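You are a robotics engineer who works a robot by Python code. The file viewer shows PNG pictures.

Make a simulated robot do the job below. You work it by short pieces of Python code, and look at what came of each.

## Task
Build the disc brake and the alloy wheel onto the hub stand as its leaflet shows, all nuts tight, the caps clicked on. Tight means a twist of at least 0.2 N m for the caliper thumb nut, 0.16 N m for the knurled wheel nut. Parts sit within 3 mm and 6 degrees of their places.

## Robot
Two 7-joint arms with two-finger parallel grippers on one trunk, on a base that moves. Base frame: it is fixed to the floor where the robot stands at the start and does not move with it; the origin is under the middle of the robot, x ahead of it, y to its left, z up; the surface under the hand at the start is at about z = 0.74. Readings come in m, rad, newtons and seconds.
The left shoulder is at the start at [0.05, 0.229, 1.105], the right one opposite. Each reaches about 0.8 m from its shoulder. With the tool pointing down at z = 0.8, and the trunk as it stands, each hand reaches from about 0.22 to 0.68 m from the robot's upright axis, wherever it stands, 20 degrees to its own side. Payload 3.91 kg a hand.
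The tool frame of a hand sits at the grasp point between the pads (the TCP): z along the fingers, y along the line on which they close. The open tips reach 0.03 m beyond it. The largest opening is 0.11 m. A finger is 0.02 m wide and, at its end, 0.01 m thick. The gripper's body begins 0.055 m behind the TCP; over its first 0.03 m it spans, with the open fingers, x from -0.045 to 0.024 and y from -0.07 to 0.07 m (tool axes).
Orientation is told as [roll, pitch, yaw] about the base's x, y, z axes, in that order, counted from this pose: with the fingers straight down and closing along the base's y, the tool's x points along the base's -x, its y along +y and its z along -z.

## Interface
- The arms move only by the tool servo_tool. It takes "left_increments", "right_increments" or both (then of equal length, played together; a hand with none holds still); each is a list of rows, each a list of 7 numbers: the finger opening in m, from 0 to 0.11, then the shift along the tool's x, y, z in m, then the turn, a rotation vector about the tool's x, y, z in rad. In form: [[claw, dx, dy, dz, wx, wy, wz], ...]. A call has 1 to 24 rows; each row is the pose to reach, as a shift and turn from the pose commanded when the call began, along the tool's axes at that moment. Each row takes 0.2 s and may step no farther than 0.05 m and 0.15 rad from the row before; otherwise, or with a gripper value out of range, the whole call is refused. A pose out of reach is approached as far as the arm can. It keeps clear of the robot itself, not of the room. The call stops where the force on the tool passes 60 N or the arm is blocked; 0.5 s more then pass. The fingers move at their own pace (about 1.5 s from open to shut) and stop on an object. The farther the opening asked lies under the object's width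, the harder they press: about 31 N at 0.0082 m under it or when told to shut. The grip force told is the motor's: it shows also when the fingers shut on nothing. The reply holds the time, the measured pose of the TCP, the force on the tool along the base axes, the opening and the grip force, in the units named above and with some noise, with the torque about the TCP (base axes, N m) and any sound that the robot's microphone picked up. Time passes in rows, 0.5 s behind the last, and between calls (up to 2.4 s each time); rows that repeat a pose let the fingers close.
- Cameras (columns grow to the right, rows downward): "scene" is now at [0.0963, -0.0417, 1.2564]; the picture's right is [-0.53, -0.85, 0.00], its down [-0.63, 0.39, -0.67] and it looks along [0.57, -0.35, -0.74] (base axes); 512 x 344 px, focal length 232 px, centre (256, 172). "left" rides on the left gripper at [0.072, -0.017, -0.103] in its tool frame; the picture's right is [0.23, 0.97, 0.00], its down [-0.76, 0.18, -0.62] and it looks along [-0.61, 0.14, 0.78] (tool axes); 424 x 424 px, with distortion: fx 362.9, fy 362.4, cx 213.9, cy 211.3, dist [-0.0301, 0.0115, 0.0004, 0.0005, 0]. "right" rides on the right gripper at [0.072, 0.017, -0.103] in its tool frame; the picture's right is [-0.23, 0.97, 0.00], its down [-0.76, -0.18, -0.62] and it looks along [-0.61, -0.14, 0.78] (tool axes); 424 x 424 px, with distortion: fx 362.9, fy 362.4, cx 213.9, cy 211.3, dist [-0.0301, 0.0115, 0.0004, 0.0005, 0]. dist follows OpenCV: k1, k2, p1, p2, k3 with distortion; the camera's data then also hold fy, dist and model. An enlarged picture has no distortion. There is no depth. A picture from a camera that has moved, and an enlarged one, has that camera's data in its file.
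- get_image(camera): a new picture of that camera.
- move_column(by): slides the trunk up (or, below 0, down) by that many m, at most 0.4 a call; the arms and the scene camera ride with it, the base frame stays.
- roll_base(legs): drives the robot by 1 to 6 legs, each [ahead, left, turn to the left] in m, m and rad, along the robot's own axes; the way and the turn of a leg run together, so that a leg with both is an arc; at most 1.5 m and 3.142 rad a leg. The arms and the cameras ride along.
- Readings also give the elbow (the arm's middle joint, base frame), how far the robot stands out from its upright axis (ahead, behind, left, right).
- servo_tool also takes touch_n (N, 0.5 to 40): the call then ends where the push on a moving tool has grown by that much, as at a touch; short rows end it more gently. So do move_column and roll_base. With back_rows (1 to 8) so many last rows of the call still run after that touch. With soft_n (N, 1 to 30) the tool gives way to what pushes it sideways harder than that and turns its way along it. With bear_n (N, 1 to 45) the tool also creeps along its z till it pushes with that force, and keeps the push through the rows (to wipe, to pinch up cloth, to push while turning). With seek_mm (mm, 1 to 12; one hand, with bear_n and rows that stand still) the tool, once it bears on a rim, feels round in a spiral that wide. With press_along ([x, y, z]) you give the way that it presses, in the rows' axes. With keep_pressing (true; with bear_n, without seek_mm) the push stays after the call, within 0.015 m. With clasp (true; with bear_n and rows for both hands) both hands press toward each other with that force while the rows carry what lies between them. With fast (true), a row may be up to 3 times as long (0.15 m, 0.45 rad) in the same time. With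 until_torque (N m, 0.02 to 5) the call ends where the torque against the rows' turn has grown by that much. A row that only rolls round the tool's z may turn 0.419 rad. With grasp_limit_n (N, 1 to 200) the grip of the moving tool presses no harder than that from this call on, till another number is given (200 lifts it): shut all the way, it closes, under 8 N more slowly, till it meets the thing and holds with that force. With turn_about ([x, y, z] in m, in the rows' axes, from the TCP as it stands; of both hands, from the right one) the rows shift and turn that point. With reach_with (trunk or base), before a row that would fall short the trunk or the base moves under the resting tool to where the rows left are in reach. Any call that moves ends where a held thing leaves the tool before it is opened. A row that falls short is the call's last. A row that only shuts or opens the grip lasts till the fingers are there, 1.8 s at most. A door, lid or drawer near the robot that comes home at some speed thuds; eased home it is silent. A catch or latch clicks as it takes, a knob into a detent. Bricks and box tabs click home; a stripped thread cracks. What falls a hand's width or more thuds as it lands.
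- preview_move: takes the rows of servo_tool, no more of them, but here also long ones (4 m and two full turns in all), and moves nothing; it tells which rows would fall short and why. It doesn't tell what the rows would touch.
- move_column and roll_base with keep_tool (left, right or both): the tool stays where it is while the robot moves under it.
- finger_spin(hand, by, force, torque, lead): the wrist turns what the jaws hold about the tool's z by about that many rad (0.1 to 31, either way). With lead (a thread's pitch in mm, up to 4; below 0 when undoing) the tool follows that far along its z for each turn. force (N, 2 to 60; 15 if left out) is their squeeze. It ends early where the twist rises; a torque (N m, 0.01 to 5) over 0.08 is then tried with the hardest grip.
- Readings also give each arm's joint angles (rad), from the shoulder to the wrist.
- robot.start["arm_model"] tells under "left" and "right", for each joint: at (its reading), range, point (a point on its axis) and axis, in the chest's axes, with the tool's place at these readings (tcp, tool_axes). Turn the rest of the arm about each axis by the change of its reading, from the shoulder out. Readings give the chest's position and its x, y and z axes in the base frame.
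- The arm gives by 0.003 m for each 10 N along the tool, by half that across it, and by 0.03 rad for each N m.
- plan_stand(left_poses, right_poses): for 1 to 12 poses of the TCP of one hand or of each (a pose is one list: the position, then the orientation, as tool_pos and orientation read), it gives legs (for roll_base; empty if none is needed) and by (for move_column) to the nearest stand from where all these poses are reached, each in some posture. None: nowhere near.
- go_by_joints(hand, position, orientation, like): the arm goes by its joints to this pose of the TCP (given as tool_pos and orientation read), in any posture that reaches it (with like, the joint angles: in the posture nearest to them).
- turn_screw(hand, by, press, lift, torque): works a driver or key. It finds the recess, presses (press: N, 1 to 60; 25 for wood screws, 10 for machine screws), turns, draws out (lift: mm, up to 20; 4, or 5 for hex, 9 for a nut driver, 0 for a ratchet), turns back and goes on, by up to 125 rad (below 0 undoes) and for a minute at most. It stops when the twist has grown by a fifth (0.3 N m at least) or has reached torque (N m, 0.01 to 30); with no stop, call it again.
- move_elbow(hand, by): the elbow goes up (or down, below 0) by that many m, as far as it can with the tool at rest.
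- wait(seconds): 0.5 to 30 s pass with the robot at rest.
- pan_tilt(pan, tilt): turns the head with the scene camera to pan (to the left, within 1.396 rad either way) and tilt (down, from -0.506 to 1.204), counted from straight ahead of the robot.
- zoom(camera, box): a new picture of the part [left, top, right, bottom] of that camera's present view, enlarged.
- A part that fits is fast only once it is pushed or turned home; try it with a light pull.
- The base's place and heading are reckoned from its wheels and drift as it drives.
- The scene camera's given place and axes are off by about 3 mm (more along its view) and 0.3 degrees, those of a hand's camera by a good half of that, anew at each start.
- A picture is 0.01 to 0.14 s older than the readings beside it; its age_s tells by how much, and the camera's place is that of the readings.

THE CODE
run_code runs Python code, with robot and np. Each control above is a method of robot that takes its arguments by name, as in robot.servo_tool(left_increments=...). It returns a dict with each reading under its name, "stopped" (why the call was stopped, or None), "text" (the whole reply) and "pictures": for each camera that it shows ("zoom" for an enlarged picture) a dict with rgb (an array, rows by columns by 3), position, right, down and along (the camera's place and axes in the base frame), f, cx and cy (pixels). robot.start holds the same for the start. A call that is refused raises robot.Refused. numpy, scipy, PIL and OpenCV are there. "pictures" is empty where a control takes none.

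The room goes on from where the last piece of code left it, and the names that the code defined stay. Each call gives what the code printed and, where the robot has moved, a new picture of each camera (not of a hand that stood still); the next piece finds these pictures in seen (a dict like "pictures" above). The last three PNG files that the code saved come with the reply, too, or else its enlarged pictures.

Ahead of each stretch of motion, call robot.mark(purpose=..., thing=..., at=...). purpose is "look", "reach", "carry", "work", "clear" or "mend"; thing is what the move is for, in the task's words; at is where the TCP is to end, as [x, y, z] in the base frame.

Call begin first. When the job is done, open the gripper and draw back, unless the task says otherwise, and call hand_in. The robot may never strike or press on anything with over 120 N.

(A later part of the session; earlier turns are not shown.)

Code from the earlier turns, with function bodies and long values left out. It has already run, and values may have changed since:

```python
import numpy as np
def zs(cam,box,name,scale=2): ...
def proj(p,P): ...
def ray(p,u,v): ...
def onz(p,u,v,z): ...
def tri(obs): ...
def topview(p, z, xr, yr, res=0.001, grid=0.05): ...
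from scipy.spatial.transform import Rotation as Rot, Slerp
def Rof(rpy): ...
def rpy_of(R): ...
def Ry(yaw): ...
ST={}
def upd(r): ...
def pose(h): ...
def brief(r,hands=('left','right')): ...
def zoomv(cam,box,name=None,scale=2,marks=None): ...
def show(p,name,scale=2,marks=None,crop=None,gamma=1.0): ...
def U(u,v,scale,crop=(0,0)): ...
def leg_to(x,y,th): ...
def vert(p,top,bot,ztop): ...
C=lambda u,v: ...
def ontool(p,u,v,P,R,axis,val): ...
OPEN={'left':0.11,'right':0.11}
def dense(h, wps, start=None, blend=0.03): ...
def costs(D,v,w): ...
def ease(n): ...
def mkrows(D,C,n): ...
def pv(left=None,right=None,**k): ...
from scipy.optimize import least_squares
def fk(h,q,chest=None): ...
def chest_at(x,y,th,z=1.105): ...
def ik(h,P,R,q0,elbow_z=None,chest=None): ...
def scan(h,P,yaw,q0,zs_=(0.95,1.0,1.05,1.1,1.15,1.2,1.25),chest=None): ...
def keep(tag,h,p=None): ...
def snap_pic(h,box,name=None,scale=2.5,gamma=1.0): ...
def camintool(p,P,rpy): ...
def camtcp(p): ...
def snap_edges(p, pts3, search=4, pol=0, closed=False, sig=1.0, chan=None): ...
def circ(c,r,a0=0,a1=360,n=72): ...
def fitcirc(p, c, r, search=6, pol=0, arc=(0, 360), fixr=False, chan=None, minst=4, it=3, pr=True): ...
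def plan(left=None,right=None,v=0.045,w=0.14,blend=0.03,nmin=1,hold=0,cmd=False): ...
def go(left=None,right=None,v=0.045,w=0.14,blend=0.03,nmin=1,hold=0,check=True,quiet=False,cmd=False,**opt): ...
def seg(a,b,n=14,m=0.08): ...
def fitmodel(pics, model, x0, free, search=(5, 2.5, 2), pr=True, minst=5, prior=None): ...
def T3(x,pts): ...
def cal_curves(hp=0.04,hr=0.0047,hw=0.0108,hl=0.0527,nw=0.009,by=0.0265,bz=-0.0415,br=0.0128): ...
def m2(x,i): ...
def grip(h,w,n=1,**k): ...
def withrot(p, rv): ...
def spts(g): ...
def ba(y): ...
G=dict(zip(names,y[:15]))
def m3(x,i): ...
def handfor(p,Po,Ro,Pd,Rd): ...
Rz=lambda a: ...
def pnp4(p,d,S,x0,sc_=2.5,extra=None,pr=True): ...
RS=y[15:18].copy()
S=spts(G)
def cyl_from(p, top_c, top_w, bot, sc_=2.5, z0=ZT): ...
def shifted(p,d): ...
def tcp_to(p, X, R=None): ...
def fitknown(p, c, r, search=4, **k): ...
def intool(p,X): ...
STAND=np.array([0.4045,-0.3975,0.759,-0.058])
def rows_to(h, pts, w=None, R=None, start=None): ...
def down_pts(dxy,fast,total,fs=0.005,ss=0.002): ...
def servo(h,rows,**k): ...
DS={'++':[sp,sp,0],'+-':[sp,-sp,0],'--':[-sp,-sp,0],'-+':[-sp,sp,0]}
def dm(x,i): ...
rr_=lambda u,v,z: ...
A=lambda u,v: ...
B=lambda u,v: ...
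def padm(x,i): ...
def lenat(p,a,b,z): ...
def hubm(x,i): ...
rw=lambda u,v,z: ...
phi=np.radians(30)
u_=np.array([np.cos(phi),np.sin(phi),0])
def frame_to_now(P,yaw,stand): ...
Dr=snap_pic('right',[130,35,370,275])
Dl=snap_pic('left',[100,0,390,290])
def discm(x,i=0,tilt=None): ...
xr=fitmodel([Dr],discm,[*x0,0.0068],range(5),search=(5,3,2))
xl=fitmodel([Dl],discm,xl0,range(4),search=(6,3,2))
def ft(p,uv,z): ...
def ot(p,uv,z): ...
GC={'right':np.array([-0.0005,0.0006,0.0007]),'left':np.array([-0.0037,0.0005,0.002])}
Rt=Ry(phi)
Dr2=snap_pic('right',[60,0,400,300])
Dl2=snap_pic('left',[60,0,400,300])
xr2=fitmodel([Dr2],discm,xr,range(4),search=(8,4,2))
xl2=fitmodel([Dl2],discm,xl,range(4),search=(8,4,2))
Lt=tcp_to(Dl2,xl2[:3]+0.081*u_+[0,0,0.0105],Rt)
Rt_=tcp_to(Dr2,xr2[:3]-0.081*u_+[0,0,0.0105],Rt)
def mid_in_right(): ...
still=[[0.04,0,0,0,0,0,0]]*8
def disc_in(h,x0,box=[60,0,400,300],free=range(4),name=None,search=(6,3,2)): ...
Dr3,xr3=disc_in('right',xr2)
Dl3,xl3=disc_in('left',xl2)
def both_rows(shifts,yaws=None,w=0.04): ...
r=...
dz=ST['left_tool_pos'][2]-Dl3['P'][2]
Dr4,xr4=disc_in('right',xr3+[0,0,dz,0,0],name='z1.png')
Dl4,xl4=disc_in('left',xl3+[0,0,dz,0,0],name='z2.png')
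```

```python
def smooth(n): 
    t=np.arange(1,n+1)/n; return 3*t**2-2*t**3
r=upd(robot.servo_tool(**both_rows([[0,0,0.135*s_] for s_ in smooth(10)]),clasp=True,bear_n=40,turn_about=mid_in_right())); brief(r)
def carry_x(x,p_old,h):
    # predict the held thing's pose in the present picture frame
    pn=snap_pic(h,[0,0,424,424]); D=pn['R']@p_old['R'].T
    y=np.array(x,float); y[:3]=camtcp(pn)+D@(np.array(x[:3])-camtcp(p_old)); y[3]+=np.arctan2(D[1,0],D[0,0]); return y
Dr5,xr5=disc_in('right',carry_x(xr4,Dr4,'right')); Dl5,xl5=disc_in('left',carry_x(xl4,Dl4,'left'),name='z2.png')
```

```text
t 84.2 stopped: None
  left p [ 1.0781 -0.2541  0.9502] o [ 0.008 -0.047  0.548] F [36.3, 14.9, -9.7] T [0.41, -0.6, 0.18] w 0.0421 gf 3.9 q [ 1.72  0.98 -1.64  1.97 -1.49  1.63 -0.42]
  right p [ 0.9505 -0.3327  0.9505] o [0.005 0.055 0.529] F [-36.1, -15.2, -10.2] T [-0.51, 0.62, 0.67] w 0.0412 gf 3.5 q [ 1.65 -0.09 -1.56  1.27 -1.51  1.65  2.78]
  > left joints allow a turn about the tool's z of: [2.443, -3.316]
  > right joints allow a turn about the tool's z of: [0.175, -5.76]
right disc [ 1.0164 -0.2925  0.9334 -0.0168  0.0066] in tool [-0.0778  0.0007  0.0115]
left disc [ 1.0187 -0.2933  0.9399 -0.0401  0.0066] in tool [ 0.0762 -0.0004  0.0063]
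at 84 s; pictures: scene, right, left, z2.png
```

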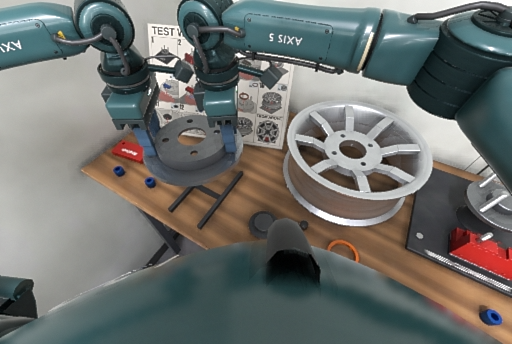

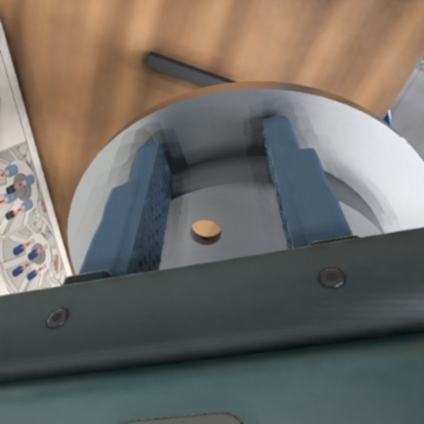

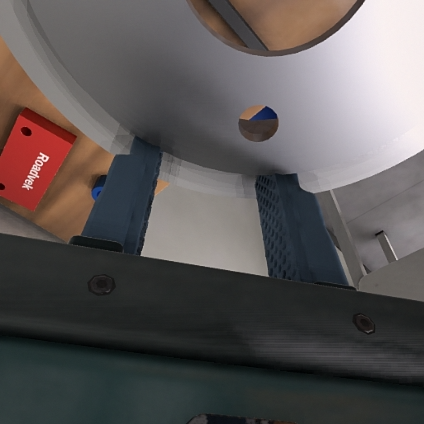

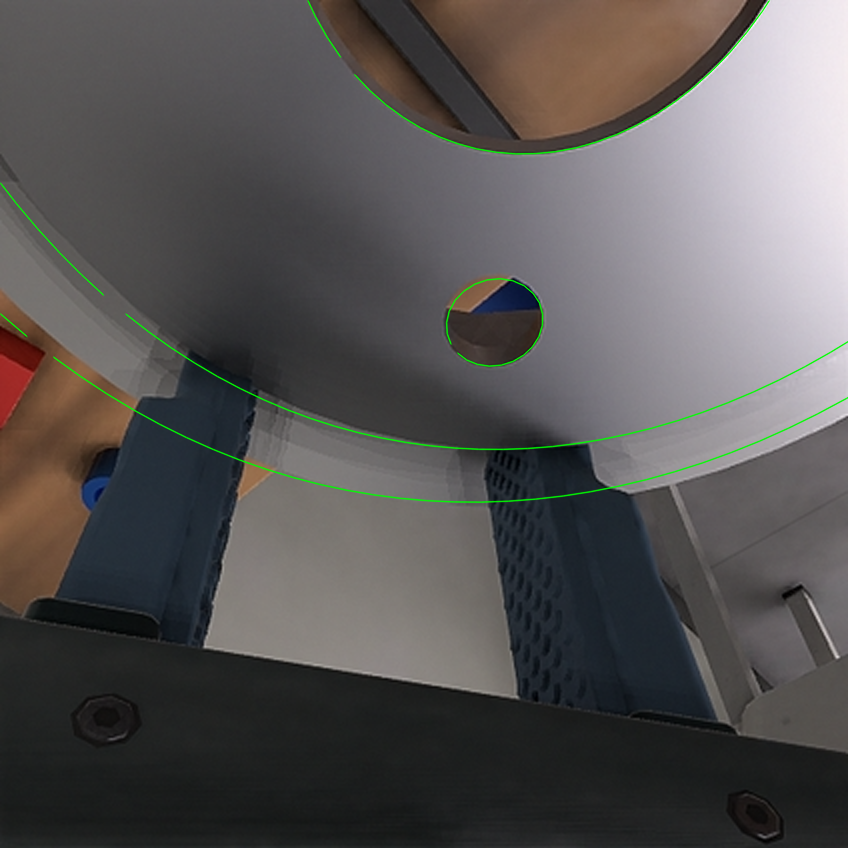

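```python
lg=leg_to(0.575,0.02,-1.673); print(lg)
r=upd(robot.roll_base(legs=[lg])); brief(r); print(r['robot x, y, heading'])
Dr6,xr6=disc_in('right',carry_x(xr5,Dr5,'right')); Dl6,xl6=disc_in('left',carry_x(xl5,Dl5,'left'))
Sh=zoomv('scene',[270,105,400,220],'z1.png',2.5)
```

```text
[0.00383488976261593, -0.12335190828793118, -0.486]
t 85.9 stopped: None
  left p [ 0.7627 -0.4231  0.949 ] o [ 0.01  -0.05   0.045] F [38.4, -4.1, -9.7] T [0.16, -0.78, 0.17] w 0.0421 gf 4.9 q [ 1.72  0.98 -1.64  1.97 -1.49  1.64 -0.42]
  right p [ 0.6115 -0.4314  0.9501] o [0.005 0.051 0.027] F [-40.0, 3.6, -11.8] T [-0.13, 0.76, 0.67] w 0.0412 gf 3.5 q [ 1.65 -0.08 -1.56  1.27 -1.51  1.65  2.78]
[0.5682, 0.0156, -1.693]
right disc [ 0.6898 -0.4283  0.9334 -0.5208  0.0066] in tool [-0.0772  0.0007  0.0113]
left disc [ 0.6929 -0.428   0.9368 -0.5456  0.0066] in tool [ 0.076  -0.0001  0.0081]
at 86 s; pictures: scene, right, left, z1.png
```

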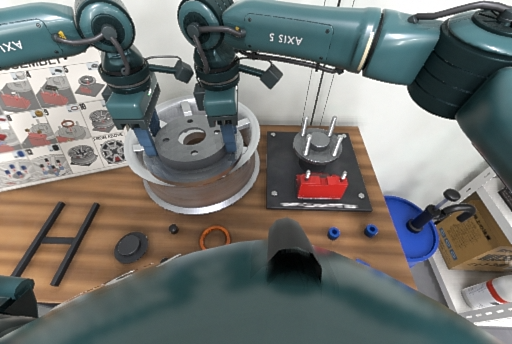

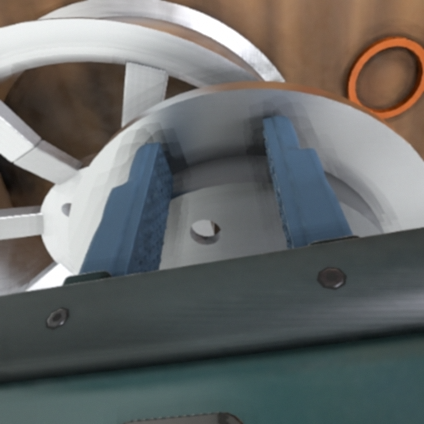

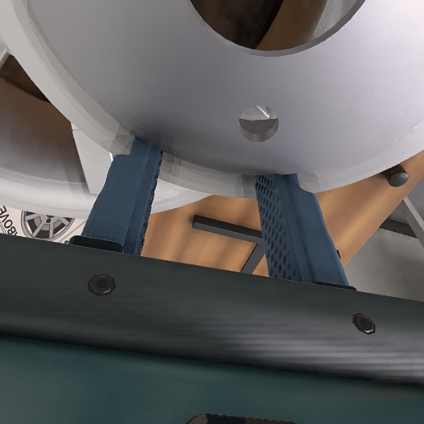

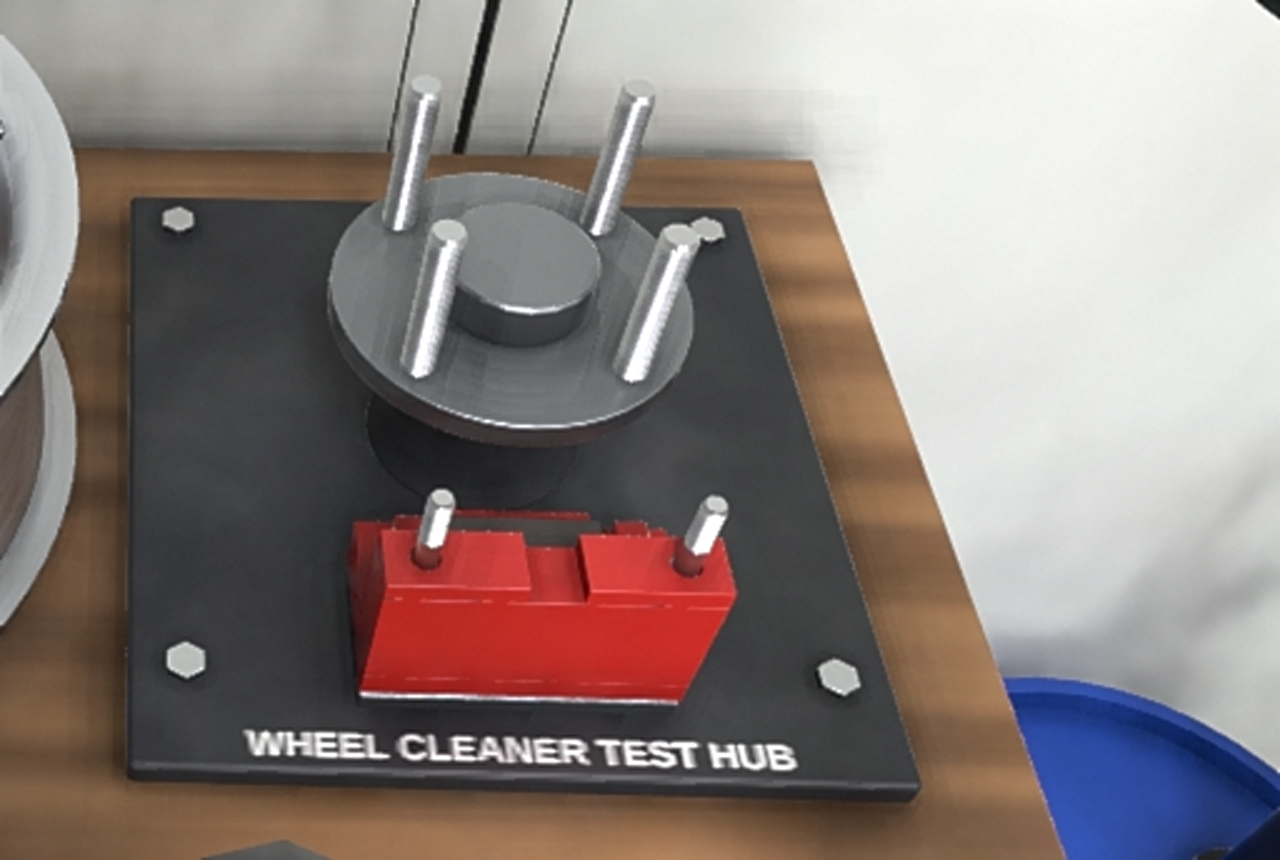

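```python
q=withrot(Sh,RS)
xs=pnp4(q,{'pin+':(441,497),'pin-':(714,504),'st++':(449,231),'st-+':(681,237),'st+-':(426,84),'st--':(637,90),'b+f':(186,659),'b-f':(839,677),'b+b':(178,218),'b-b':(707,229)},S,STAND)
STAND=xs+[0.002,0.0015,-0.0065,0]; STAND[2]=0.759
HUB=T3(STAND,np.array([[0,-G['D'],0]]))[0]; print(STAND,HUB)
dnow=(xr6[:3]+xl6[:3])/2; dyaw=STAND[3]-(xl6[3]); d=HUB-dnow; d[2]=0; print(d,dyaw)
ss=smooth(16)
kw=both_rows([d*s_ for s_ in ss]+[d],[dyaw*s_ for s_ in ss]+[dyaw])
print(robot.preview_move(**kw,turn_about=mid_in_right())['text'])
```

```text
[ 0.4048 -0.4022  0.765  -0.0558] rms 0.37
[ 0.40680158 -0.40066255  0.759      -0.05581805] [ 0.40045948 -0.51416556  0.759     ]
[-0.29088963 -0.08600436  0.        ] 0.48974037195801473
left hand would fall short: row 10, 11, 12, 13, 14, 15, 16, 17 (row 10: the arm would meet the other arm; short by 0.02 m and 0.035 rad; the last pose is in reach with the trunk moved by -0.05 m; with reach_with the robot looks for a place from which the rows are in reach)
at 86 s; pictures: scene
```

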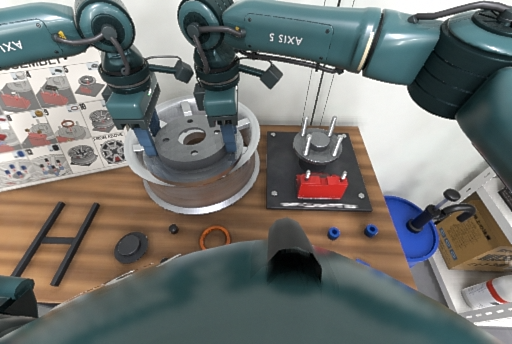

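```python
def pvb(d,dyaw,n=16,**k):
    ss=smooth(n); kw=both_rows([np.array(d)*s_ for s_ in ss],[dyaw*s_ for s_ in ss])
    print(np.round(d,3),round(dyaw,2),robot.preview_move(**kw,turn_about=mid_in_right(),**k)['text'])
pvb([-0.05,0,0],0); pvb([-0.15,0,0],0); pvb(d,0); pvb([0,0,0],dyaw); pvb(d*0.5,dyaw); pvb(d,dyaw-np.pi/2); pvb(d+[0,0,-0.05],dyaw)
```

```text
[-0.05  0.    0.  ] 0 every row is in reach
[-0.15  0.    0.  ] 0 every row is in reach
[-0.291 -0.086  0.   ] 0 left hand would fall short: row 9, 10, 11, 12, 13, 14, 15, 16 (row 9: the arm would meet the other arm; short by 0.011 m and 0.0 rad; the last pose is in reach with the trunk moved by 0.15 m; with reach_with the robot looks for a place from which the rows are in reach)
[0 0 0] 0.49 every row is in reach
[-0.145 -0.043  0.   ] 0.49 every row is in reach
[-0.291 -0.086  0.   ] -1.08 left hand would fall short: row 7, 8, 9, 10, 11, 12, 13, 14, 15, 16 (row 7: the arm would meet the other arm; short by 0.012 m and 0.035 rad; no clear posture reaches the last pose from here; it does with the base 0.1 m ahead and 0.0 to the left and the trunk moved by -0.15; with reach_with the robot looks for a place from which the rows are in reach)
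right hand would fall short: row 12, 13, 14, 15, 16 (row 12: joint 3, 7 at its end (1 is at the shoulder); short by 0.009 m and 0.052 rad; another posture of the arm reaches the last pose; with reach_with the robot looks for a place from which the rows are in reach)
[-0.291 -0.086 -0.05 ] 0.49 left hand would fall short: row 9, 10, 11, 12, 13, 14, 15, 16 (row 9: the arm would meet the other arm; short by 0.022 m and 0.035 rad; the last pose is in reach with the trunk moved by -0.1 m; with reach_with the robot looks for a place from which the rows are in reach)
at 86 s; pictures: scene
```

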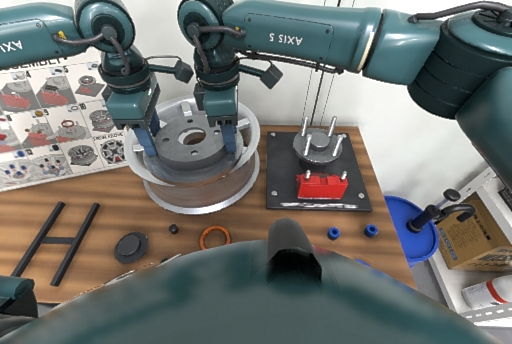

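```python
def both_rows2(shifts,yaws,tilts,w=0.04,amag=0.070):
    out={}; Pl=pose('left')[0]; Pr=pose('right')[0]; u=(Pl-Pr); u[2]=0; u/=np.linalg.norm(u); t=np.array([-u[1],u[0],0])
    for h,sg in(('left',1),('right',-1)):
        P,R=pose(h); rows=[]
        a=sg*amag*u+np.array([0,0,-0.015])   # pivot: the contact, from the middle point
        for d_,yw,tl in zip(shifts,yaws,tilts):
            T=Rot.from_rotvec(sg*tl*t).as_matrix(); Z=Rz(yw)
            s_=np.array(d_)+Z@a-Z@T@a
            rows.append([w]+[float(x) for x in R.T@s_]+[float(x) for x in Rot.from_matrix(R.T@Z@T@R).as_rotvec()])
        out[h+'_increments']=rows
    return out
ss=smooth(16)
for tl in (0.03,0.06,0.09,0.12):
    sh=[d*s_ for s_ in ss]+[d+[0,0,-z] for z in (0.03,0.06,0.09,0.115)]
    kw=both_rows2(sh,[dyaw*s_ for s_ in ss]+[dyaw]*4,[tl*min(1,(i+1)/6) for i in range(20)])
    print(tl,robot.preview_move(**kw,turn_about=mid_in_right())['text'])
```

```text
0.03 left hand would fall short: row 13, 14, 15, 16 (row 13: the arm would meet the other arm; short by 0.011 m and 0.017 rad; another posture of the arm reaches the last pose; with reach_with the robot looks for a place from which the rows are in reach)
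right hand would fall short: row 17, 18, 19, 20 (row 17: the arm would meet the other arm; short by 0.025 m and 0.0 rad; another posture of the arm reaches the last pose; with reach_with the robot looks for a place from which the rows are in reach)
0.06 right hand would fall short: row 18, 19, 20 (row 18: the arm would meet the other arm; short by 0.004 m and 0.0 rad; another posture of the arm reaches the last pose; with reach_with the robot looks for a place from which the rows are in reach)
0.09 every row is in reach
0.12 every row is in reach
at 86 s; pictures: scene
```

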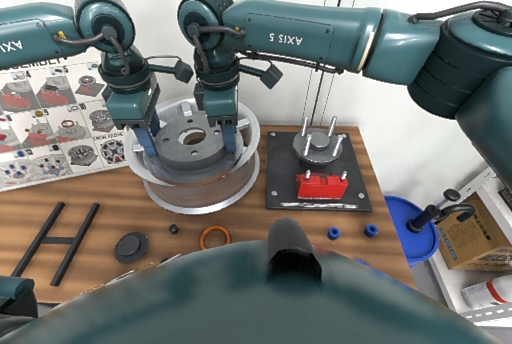

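```python
ss=smooth(18); tl=0.10
kw=both_rows2([d*s_ for s_ in ss]+[d]*2,[dyaw*s_ for s_ in ss]+[dyaw]*2,[tl*min(1,(i+1)/7) for i in range(20)])
t=robot.preview_move(**kw,turn_about=mid_in_right())['text']; print(t); assert t=='every row is in reach'
r=upd(robot.servo_tool(**kw,clasp=True,bear_n=40,turn_about=mid_in_right())); brief(r)
Sh=zoomv('scene',[255,70,405,190],'z1.png',2.5)
Dl7=snap_pic('left',[100,0,380,280],'z2.png',gamma=0.7)
Dr7=snap_pic('right',[60,0,400,300],'z3.png',gamma=0.7)
```

```text
every row is in reach
t 90.8 stopped: None
  left p [ 0.4243 -0.5045  0.9674] o [0.051 0.15  0.559] F [18.3, -1.2, 2.2] T [0.04, 2.22, 0.86] w 0.0401 gf 0.0 q [ 1.66 -0.05 -1.56  0.99 -1.47  1.47  0.15]
  right p [ 0.3686 -0.5285  0.9506] o [-0.049 -0.133  0.49 ] F [-13.0, 1.8, -1.1] T [-0.07, -1.78, -0.27] w 0.0403 gf 0.1 q [ 1.58  0.44 -1.47  1.17 -1.48  1.6   1.7 ]
  > left joints allow a turn about the tool's z of: [2.967, -2.967]
  > right joints allow a turn about the tool's z of: [1.222, -4.712]
at 91 s; pictures: scene, right, left, z1.png, z2.png, z3.png
```

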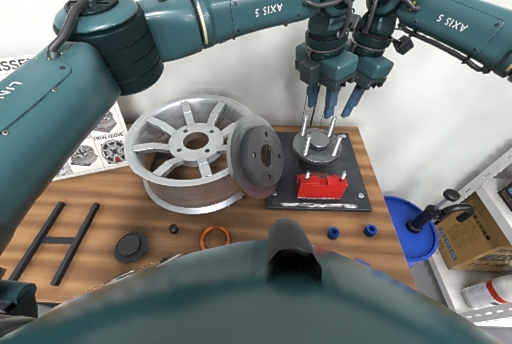

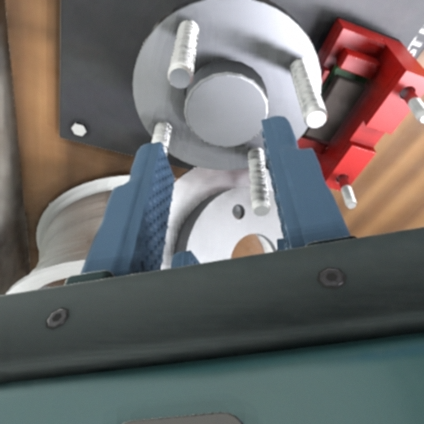

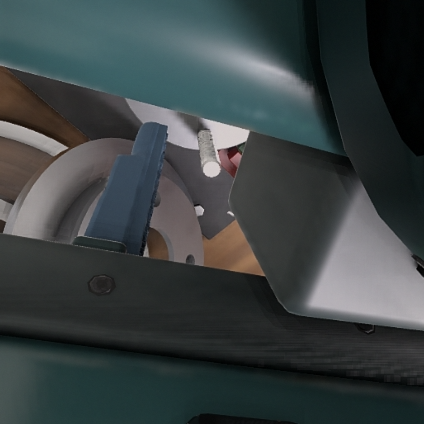

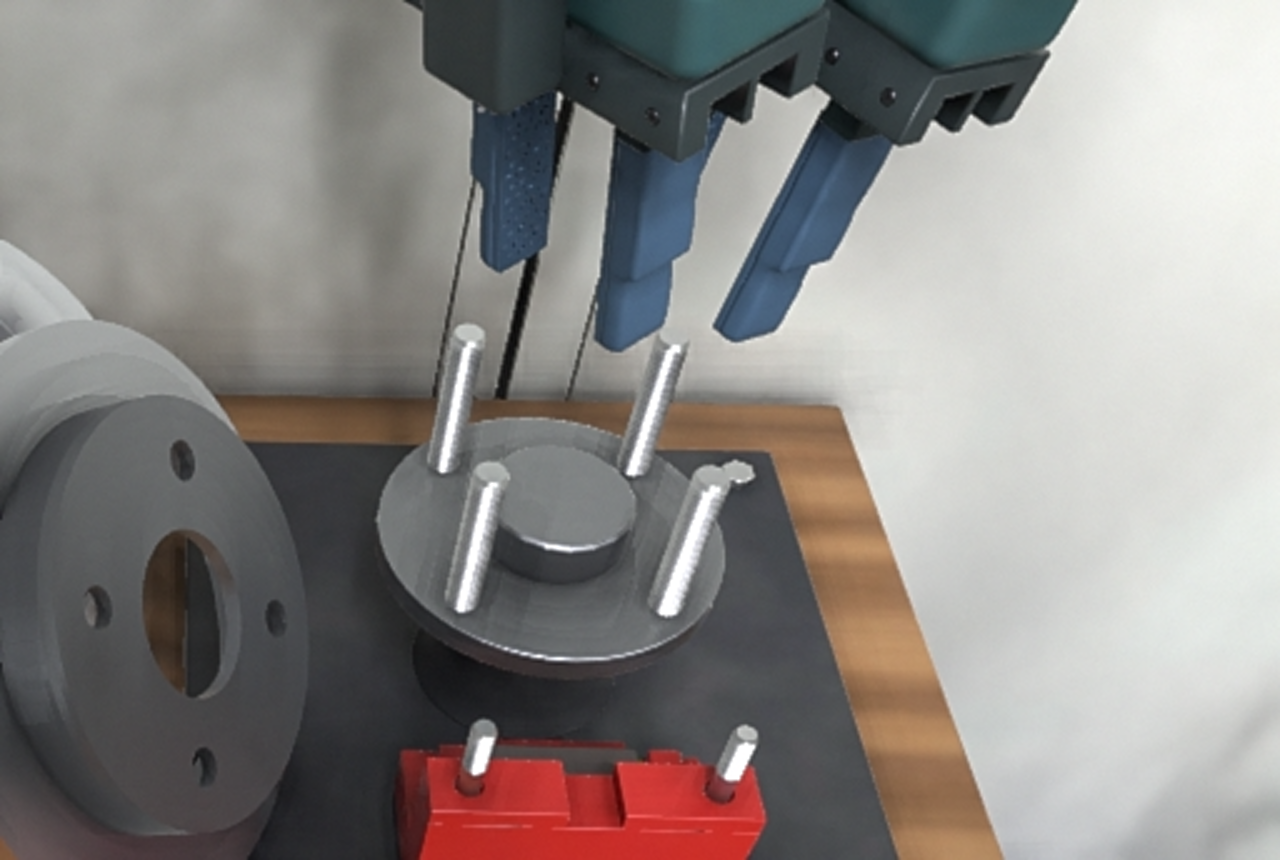

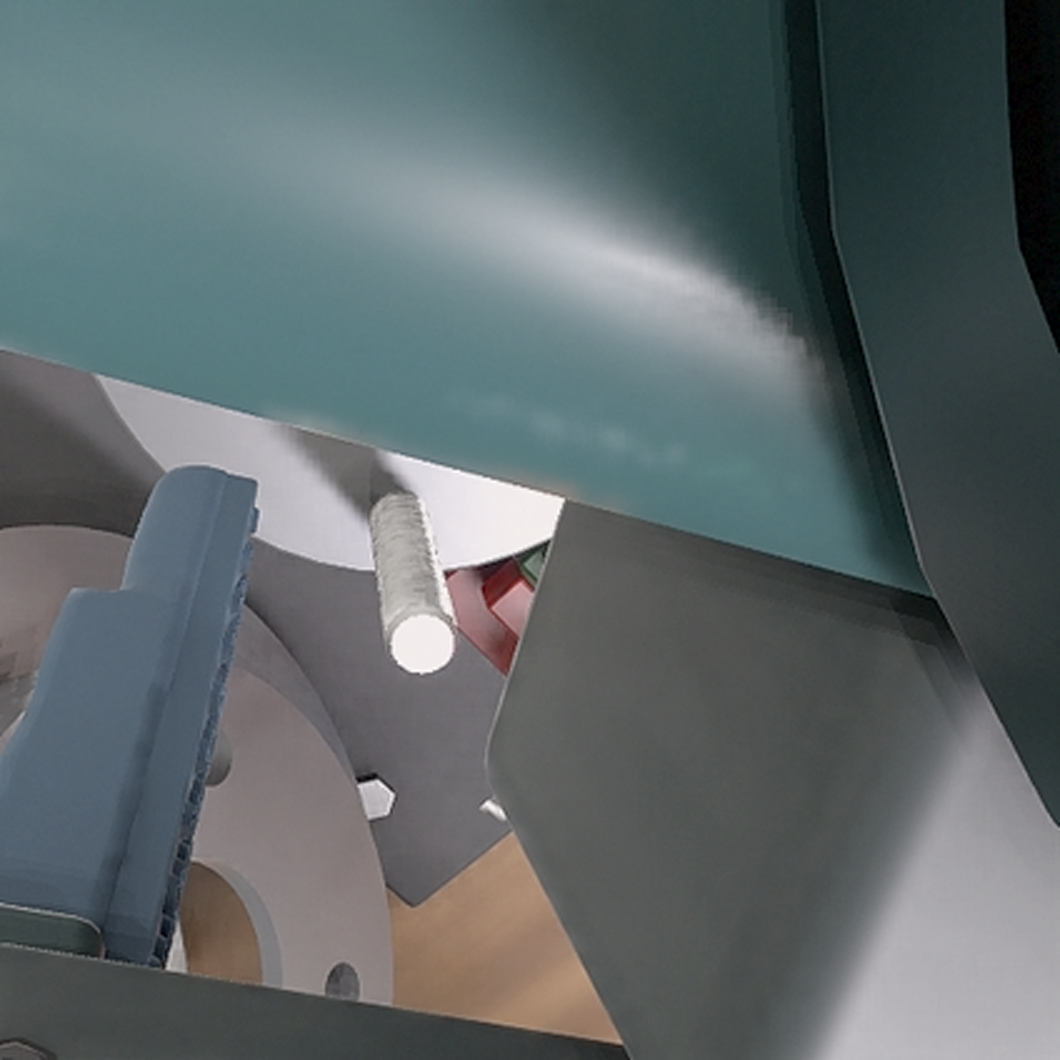

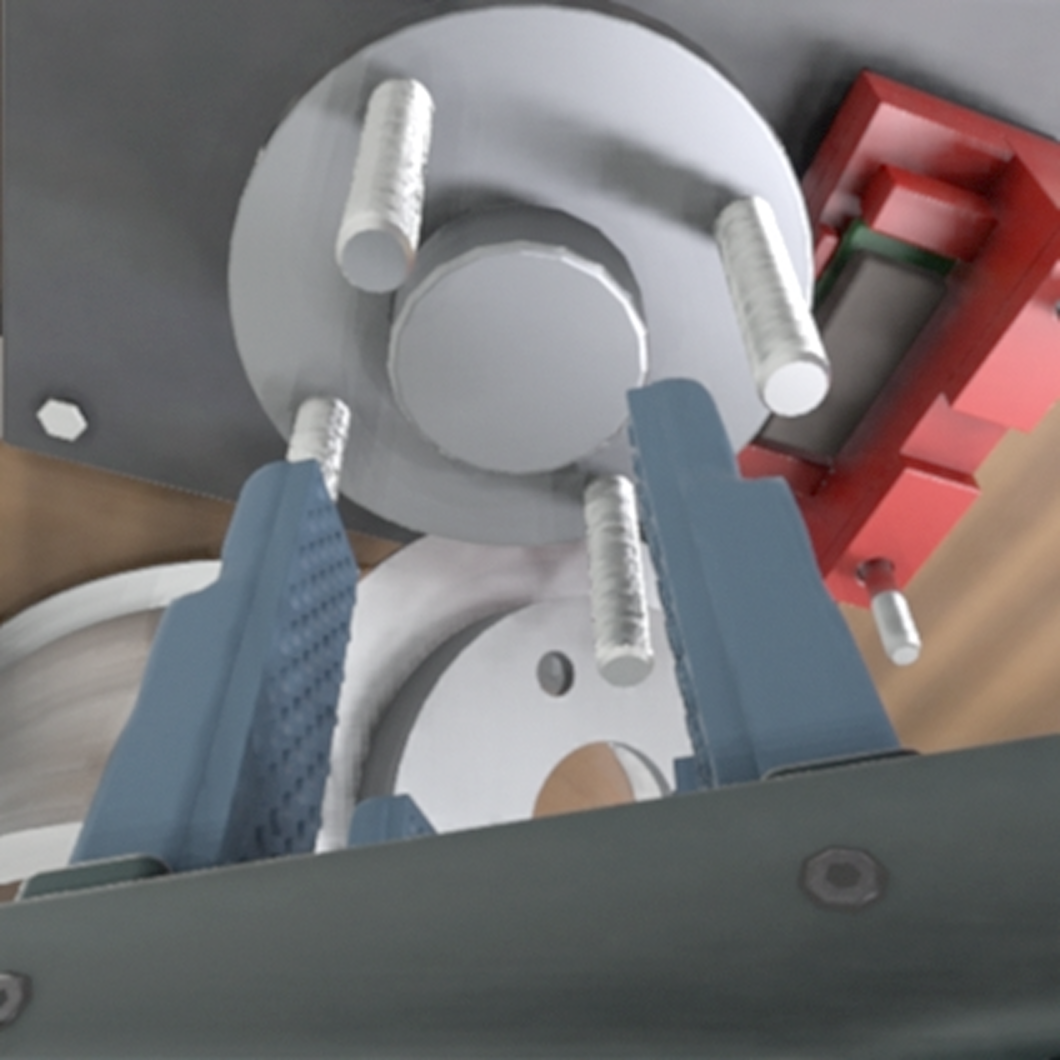

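```python
print(r['text'])
robot.mark(purpose='mend',thing='brake disc',at=[0.62,-0.36,1.03])
Pl,Rl=pose('left'); Pr,Rr=pose('right')
uu=np.array([np.cos(0.52),np.sin(0.52),0])
Lw=[(Pl+0.06*uu+[0,0,0.005],None),([0.70,-0.30,1.02],0.5)]; Rw=[(Pr-0.05*uu,None),([0.30,-0.50,0.97],0.5)]
pv(Lw,Rw)
Sk=zoomv('scene',[205,100,305,210],'z1.png',3)
```

```text
clock: 90.8
left_tool_pos: [0.4243, -0.5045, 0.9674]
left_orientation: [0.051, 0.15, 0.559]
left_force: [18.3, -1.2, 2.2]
left_mean force: [16.72, -1.09, 1.51]
left_torque: [0.04, 2.22, 0.86]
left_grip_width: 0.0401
left_gripper_force: 0.0
left_joint angles: [1.663, -0.047, -1.56, 0.991, -1.47, 1.473, 0.147]
left_elbow: [0.7177, -0.3572, 1.138]
right_tool_pos: [0.3686, -0.5285, 0.9506]
right_orientation: [-0.049, -0.133, 0.49]
right_force: [-13.0, 1.8, -1.1]
right_mean force: [-14.66, 1.21, -1.67]
right_torque: [-0.07, -1.78, -0.27]
right_grip_width: 0.0403
right_gripper_force: 0.1
right_joint angles: [1.58, 0.443, -1.473, 1.173, -1.477, 1.602, 1.7]
right_elbow: [0.1876, -0.2732, 1.1111]
left joints allow a turn about the tool's z of: [2.967, -2.967]
right joints allow a turn about the tool's z of: [1.222, -4.712]
trunk travel left (down, up): [-0.328, 0.175]
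robot x, y, heading: [0.5684, 0.0156, -1.693]
stands out: [0.631, 0.295, 0.295, 0.41]
chest position: [0.5687, 0.0181, 1.108]
chest axes: [[-0.1196, -0.9928, 0.0001], [0.9928, -0.1196, -0.0001], [0.0001, 0.0001, 1.0]]
head pan, tilt: [0.099, 0.899]
10 every row is in reach
at 91 s; pictures: scene, z1.png
```

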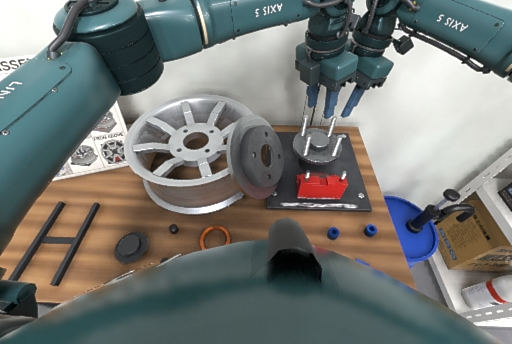

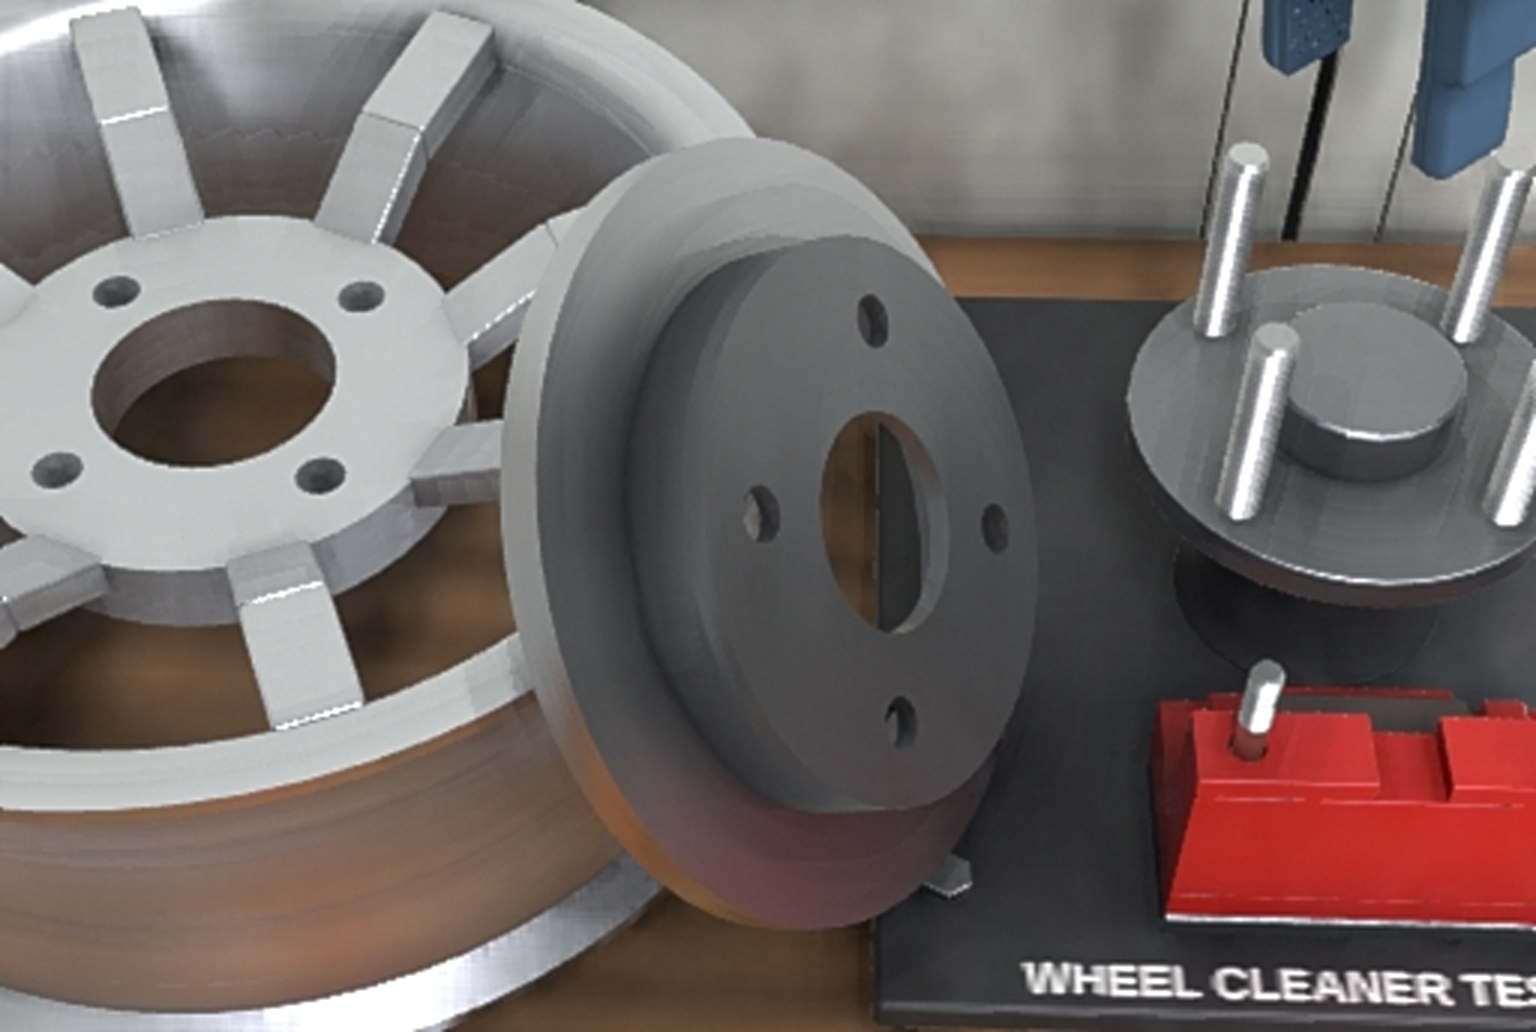

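```python
q=withrot(Sk,RS)
def T6(x,pts): return np.array(pts,float)@Rot.from_rotvec(x[3:6]).as_matrix().T+np.array(x[:3])
def pnp6(p,d,S,x0,sc_):
    f=lambda x:np.concatenate([proj(p,T6(x,[S[k]]))[0]-U(*uv,sc_) for k,uv in d.items()])
    s=least_squares(f,x0,x_scale=1e-3); print(s.x.round(4),'rms %.2f'%np.sqrt(np.mean(s.fun**2))); return s.x
D4={'a':[0.05,0,0],'b':[0,0.05,0],'c':[-0.05,0,0],'d':[0,-0.05,0]}
x6=pnp6(q,{'a':(761,514),'b':(901,722),'c':(995,528),'d':(872,321)},D4,[0.51,-0.46,0.85,0,-0.9,0],3)
def disc6(x,i=0):
    C=[circ([0,0,0],0.0275),circ([0,0,0],0.071,n=120),circ([0,0,-0.023],0.1,n=120)]+[circ(D4[k],0.0066,n=24) for k in D4]+[circ([0,0,-0.0335],0.1,-50,60,40)]
    return [(T6(x,c_),j<7,0) for j,c_ in enumerate(C)]
x6=fitmodel([q],disc6,x6,range(6),search=(5,3,2),minst=3)
show(q,'z1.png',3,marks=[a for a,_,_ in disc6(x6)])
OFFS=np.array([0.002,0.0015,-0.0065])
R6=Rot.from_rotvec(x6[3:6]).as_matrix(); print('hat centre',x6[:3]+OFFS,'normal',R6[:,2],'tilt',np.degrees(np.arccos(R6[2,2])))
ring=T6(x6,circ([0,0,-0.0335],0.1,n=360))+OFFS; print('lowest',ring[ring[:,2].argmin()],'highest',ring[ring[:,2].argmax()])
xw=pnp4(q,{'+-':(116,291),'--':(361,296),'-+':(320,475),'++':(57,470)},DS,[0.72,-0.52,0.85,0],sc_=3)
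W=xw[:3]+OFFS; print('wheel',W)
print('hole a',R6[:,0])
```

```text
[ 0.5319 -0.4528  0.8573 -0.5804 -0.8463  0.3356] rms 0.06
fit n 391 mad px 0.23 [ 0.5319 -0.4513  0.8588 -0.5788 -0.8514  0.3342]
hat centre [ 0.53388666 -0.44975143  0.85233585] normal [-0.78223711  0.34334949  0.51982327] tilt 58.679602204371434
lowest [ 0.51268559 -0.43992291  0.74949537] highest [ 0.60749761 -0.48258437  0.92034818]
[ 0.7131 -0.5284  0.8379 -0.0536] rms 0.15
wheel [ 0.7150779  -0.52692869  0.83143844]
hole a [0.62101886 0.49593443 0.60694697]
at 91 s; pictures: z1.png
```

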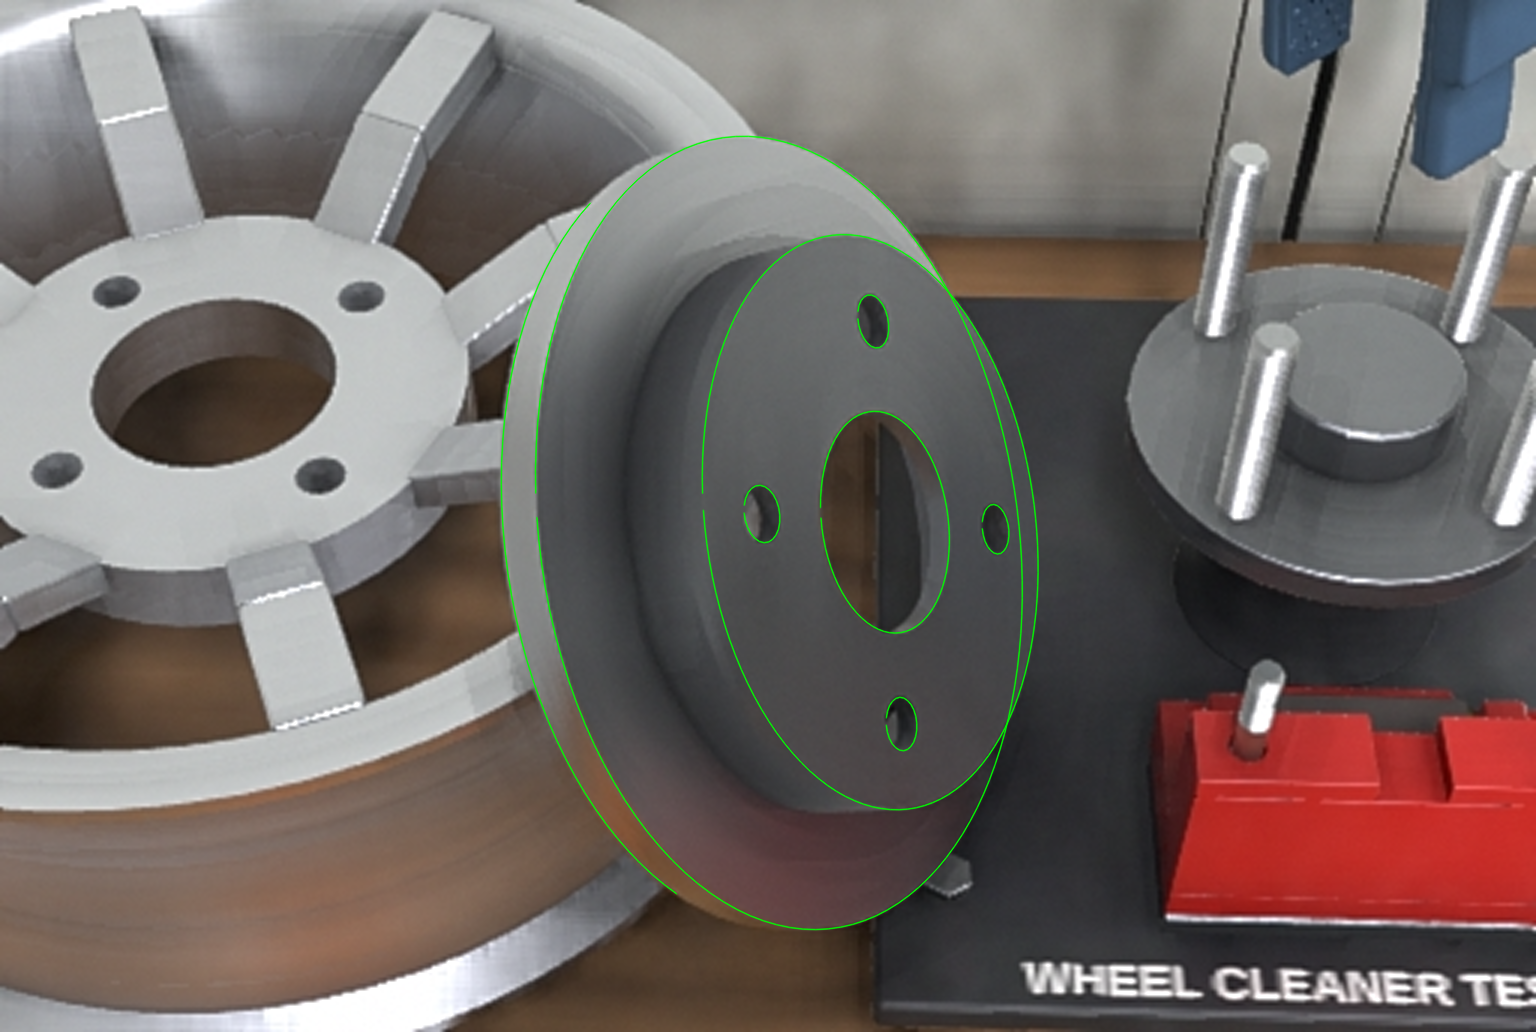

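```python
st=T3(STAND,np.array([S['st--']]))[0]; print(st)
OPEN.update(left=0.04,right=0.04)
Lw=[(Pl+0.06*uu+[0,0,0.005],None),([0.78,-0.33,1.02],0.5)]; Rw=[(Pr-0.035*uu,None),([st[0],st[1],0.935],0.5,0.03)]
r=go(Lw,Rw,v=0.035,blend=0.01)
Rs2=snap_pic('right',[100,20,340,260],'z1.png',gamma=0.8)
```

```text
[ 0.36335859 -0.54733974  0.88327887]
t 93.8 stopped: None
  left p [ 0.7767 -0.3382  1.0413] o [-0.025 -0.053  0.459] F [0.3, 0.0, 0.2] T [0.02, 0.0, -0.02] w 0.0401 gf 0.1 q [ 1.87  1.11 -1.44  2.23 -1.24  1.85  0.17]
  right p [ 0.3732 -0.5463  0.9362] o [0.028 0.039 0.523] F [0.5, 0.0, -0.5] T [0.0, 0.02, 0.01] w 0.0297 gf 0.1 q [ 1.6   0.32 -1.57  1.06 -1.59  1.63  1.67]
  > left joints allow a turn about the tool's z of: [3.142, -2.793]
  > right joints allow a turn about the tool's z of: [1.222, -4.538]
at 94 s; pictures: scene, right, left, z1.png
```

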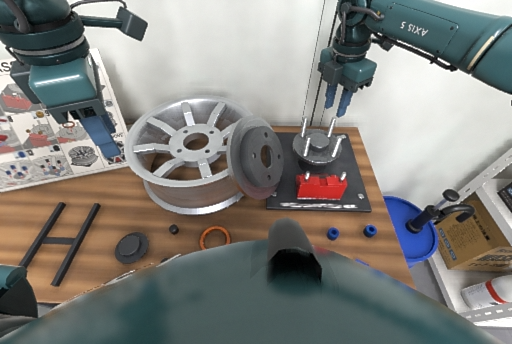

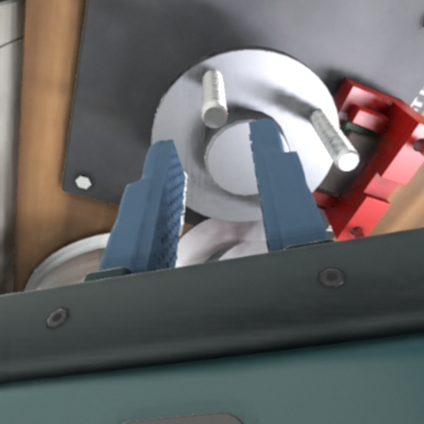

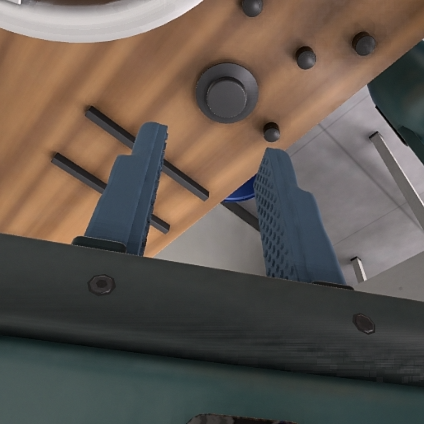

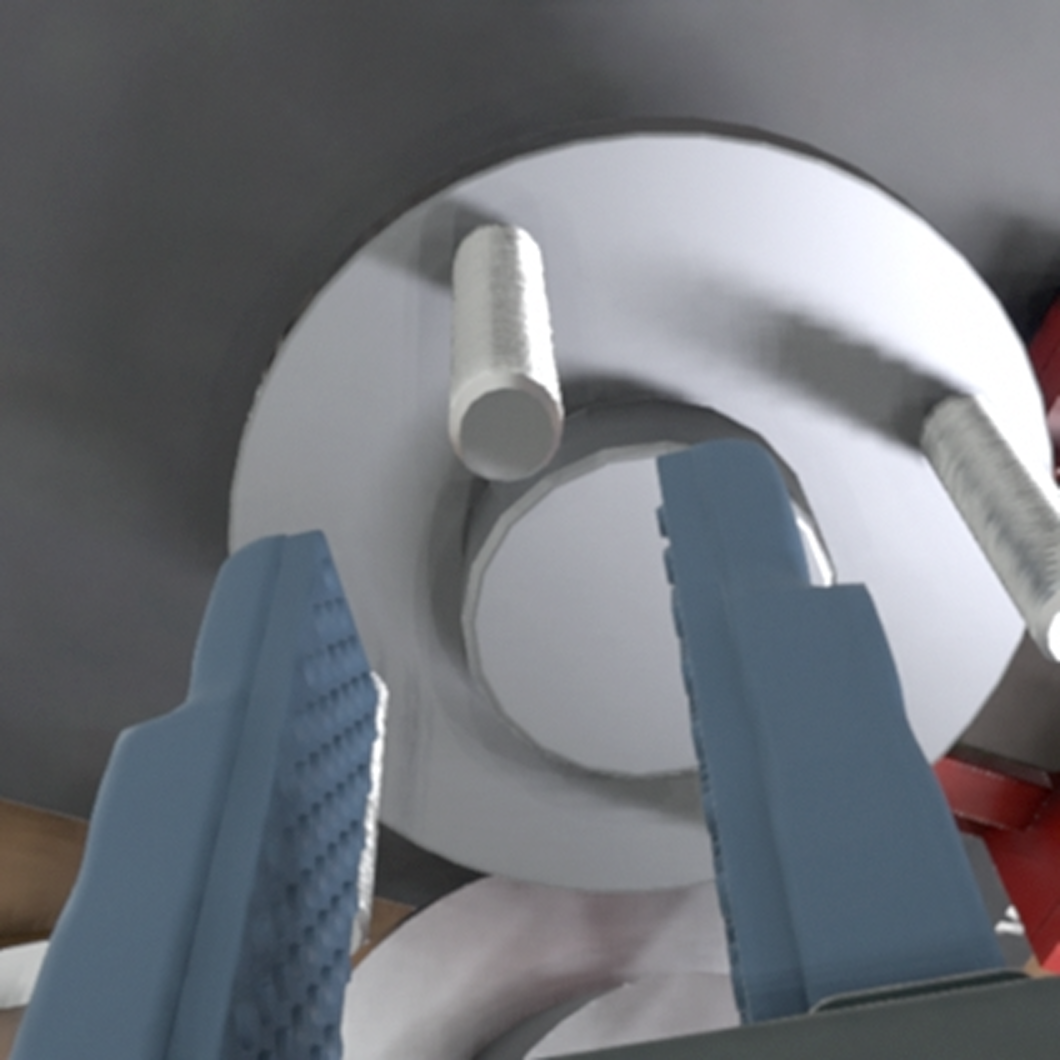

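```python
c_,_=fitcirc(Rs2,onz(Rs2,*U(509,431,2.5),0.8835),0.0048,search=3)
Rt=Ry(0.52); tg=tcp_to(Rs2,[c_[0],c_[1],0.885],Rt)
r=go(right=[(tg+[0,0,0.035],Rt,0.026),(tg,Rt,0.026)],v=0.012,blend=0.005,touch_n=6)
r=grip('right',0.0,3,grasp_limit_n=10)
r=servo('right',rows_to('right',[[0,0,z] for z in (0.002,0.004,0.004,0.004,0.004)],w=0.0))
r=servo('right',rows_to('right',[[0,0,z] for z in (0.002,0.004,0.006,0.008,0.008,0.008,0.008)],w=0.0))
```

```text
circle [ 0.3645 -0.5468  0.8835] d 0.0102 n 60 mad 0.11mm
t 96.2 stopped: None
  right p [ 0.3644 -0.5463  0.8885] o [0.    0.006 0.522] F [0.1, 0.3, 1.1] T [-0.03, 0.02, 0.0] w 0.026 gf 0.1 q [ 1.52  0.36 -1.57  1.08 -1.61  1.53  1.65]
  > right joints allow a turn about the tool's z of: [1.222, -4.538]
t 98.1 stopped: None
  right p [ 0.3639 -0.5488  0.8893] o [0.    0.003 0.523] F [1.6, -4.4, -0.5] T [0.05, 0.03, 0.01] w 0.0115 gf 13.2 q [ 1.52  0.35 -1.57  1.07 -1.61  1.52  1.64]
  > right joints allow a turn about the tool's z of: [1.222, -4.538]
t 99.2 stopped: None
  right p [ 0.3639 -0.5488  0.8893] o [0.    0.003 0.523] F [3.1, -4.7, -6.9] T [-0.05, 0.01, 0.01] w 0.0115 gf 13.6 q [ 1.52  0.35 -1.57  1.07 -1.61  1.53  1.65]
  > right joints allow a turn about the tool's z of: [1.222, -4.538]
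t 100.7 stopped: None
  right p [ 0.3647 -0.5488  0.8898] o [0.001 0.001 0.523] F [2.6, -4.3, -14.2] T [-0.19, -0.18, 0.01] w 0.0115 gf 13.0 q [ 1.52  0.36 -1.57  1.08 -1.61  1.53  1.65]
  > right joints allow a turn about the tool's z of: [1.222, -4.538]
at 101 s; pictures: scene, right
```

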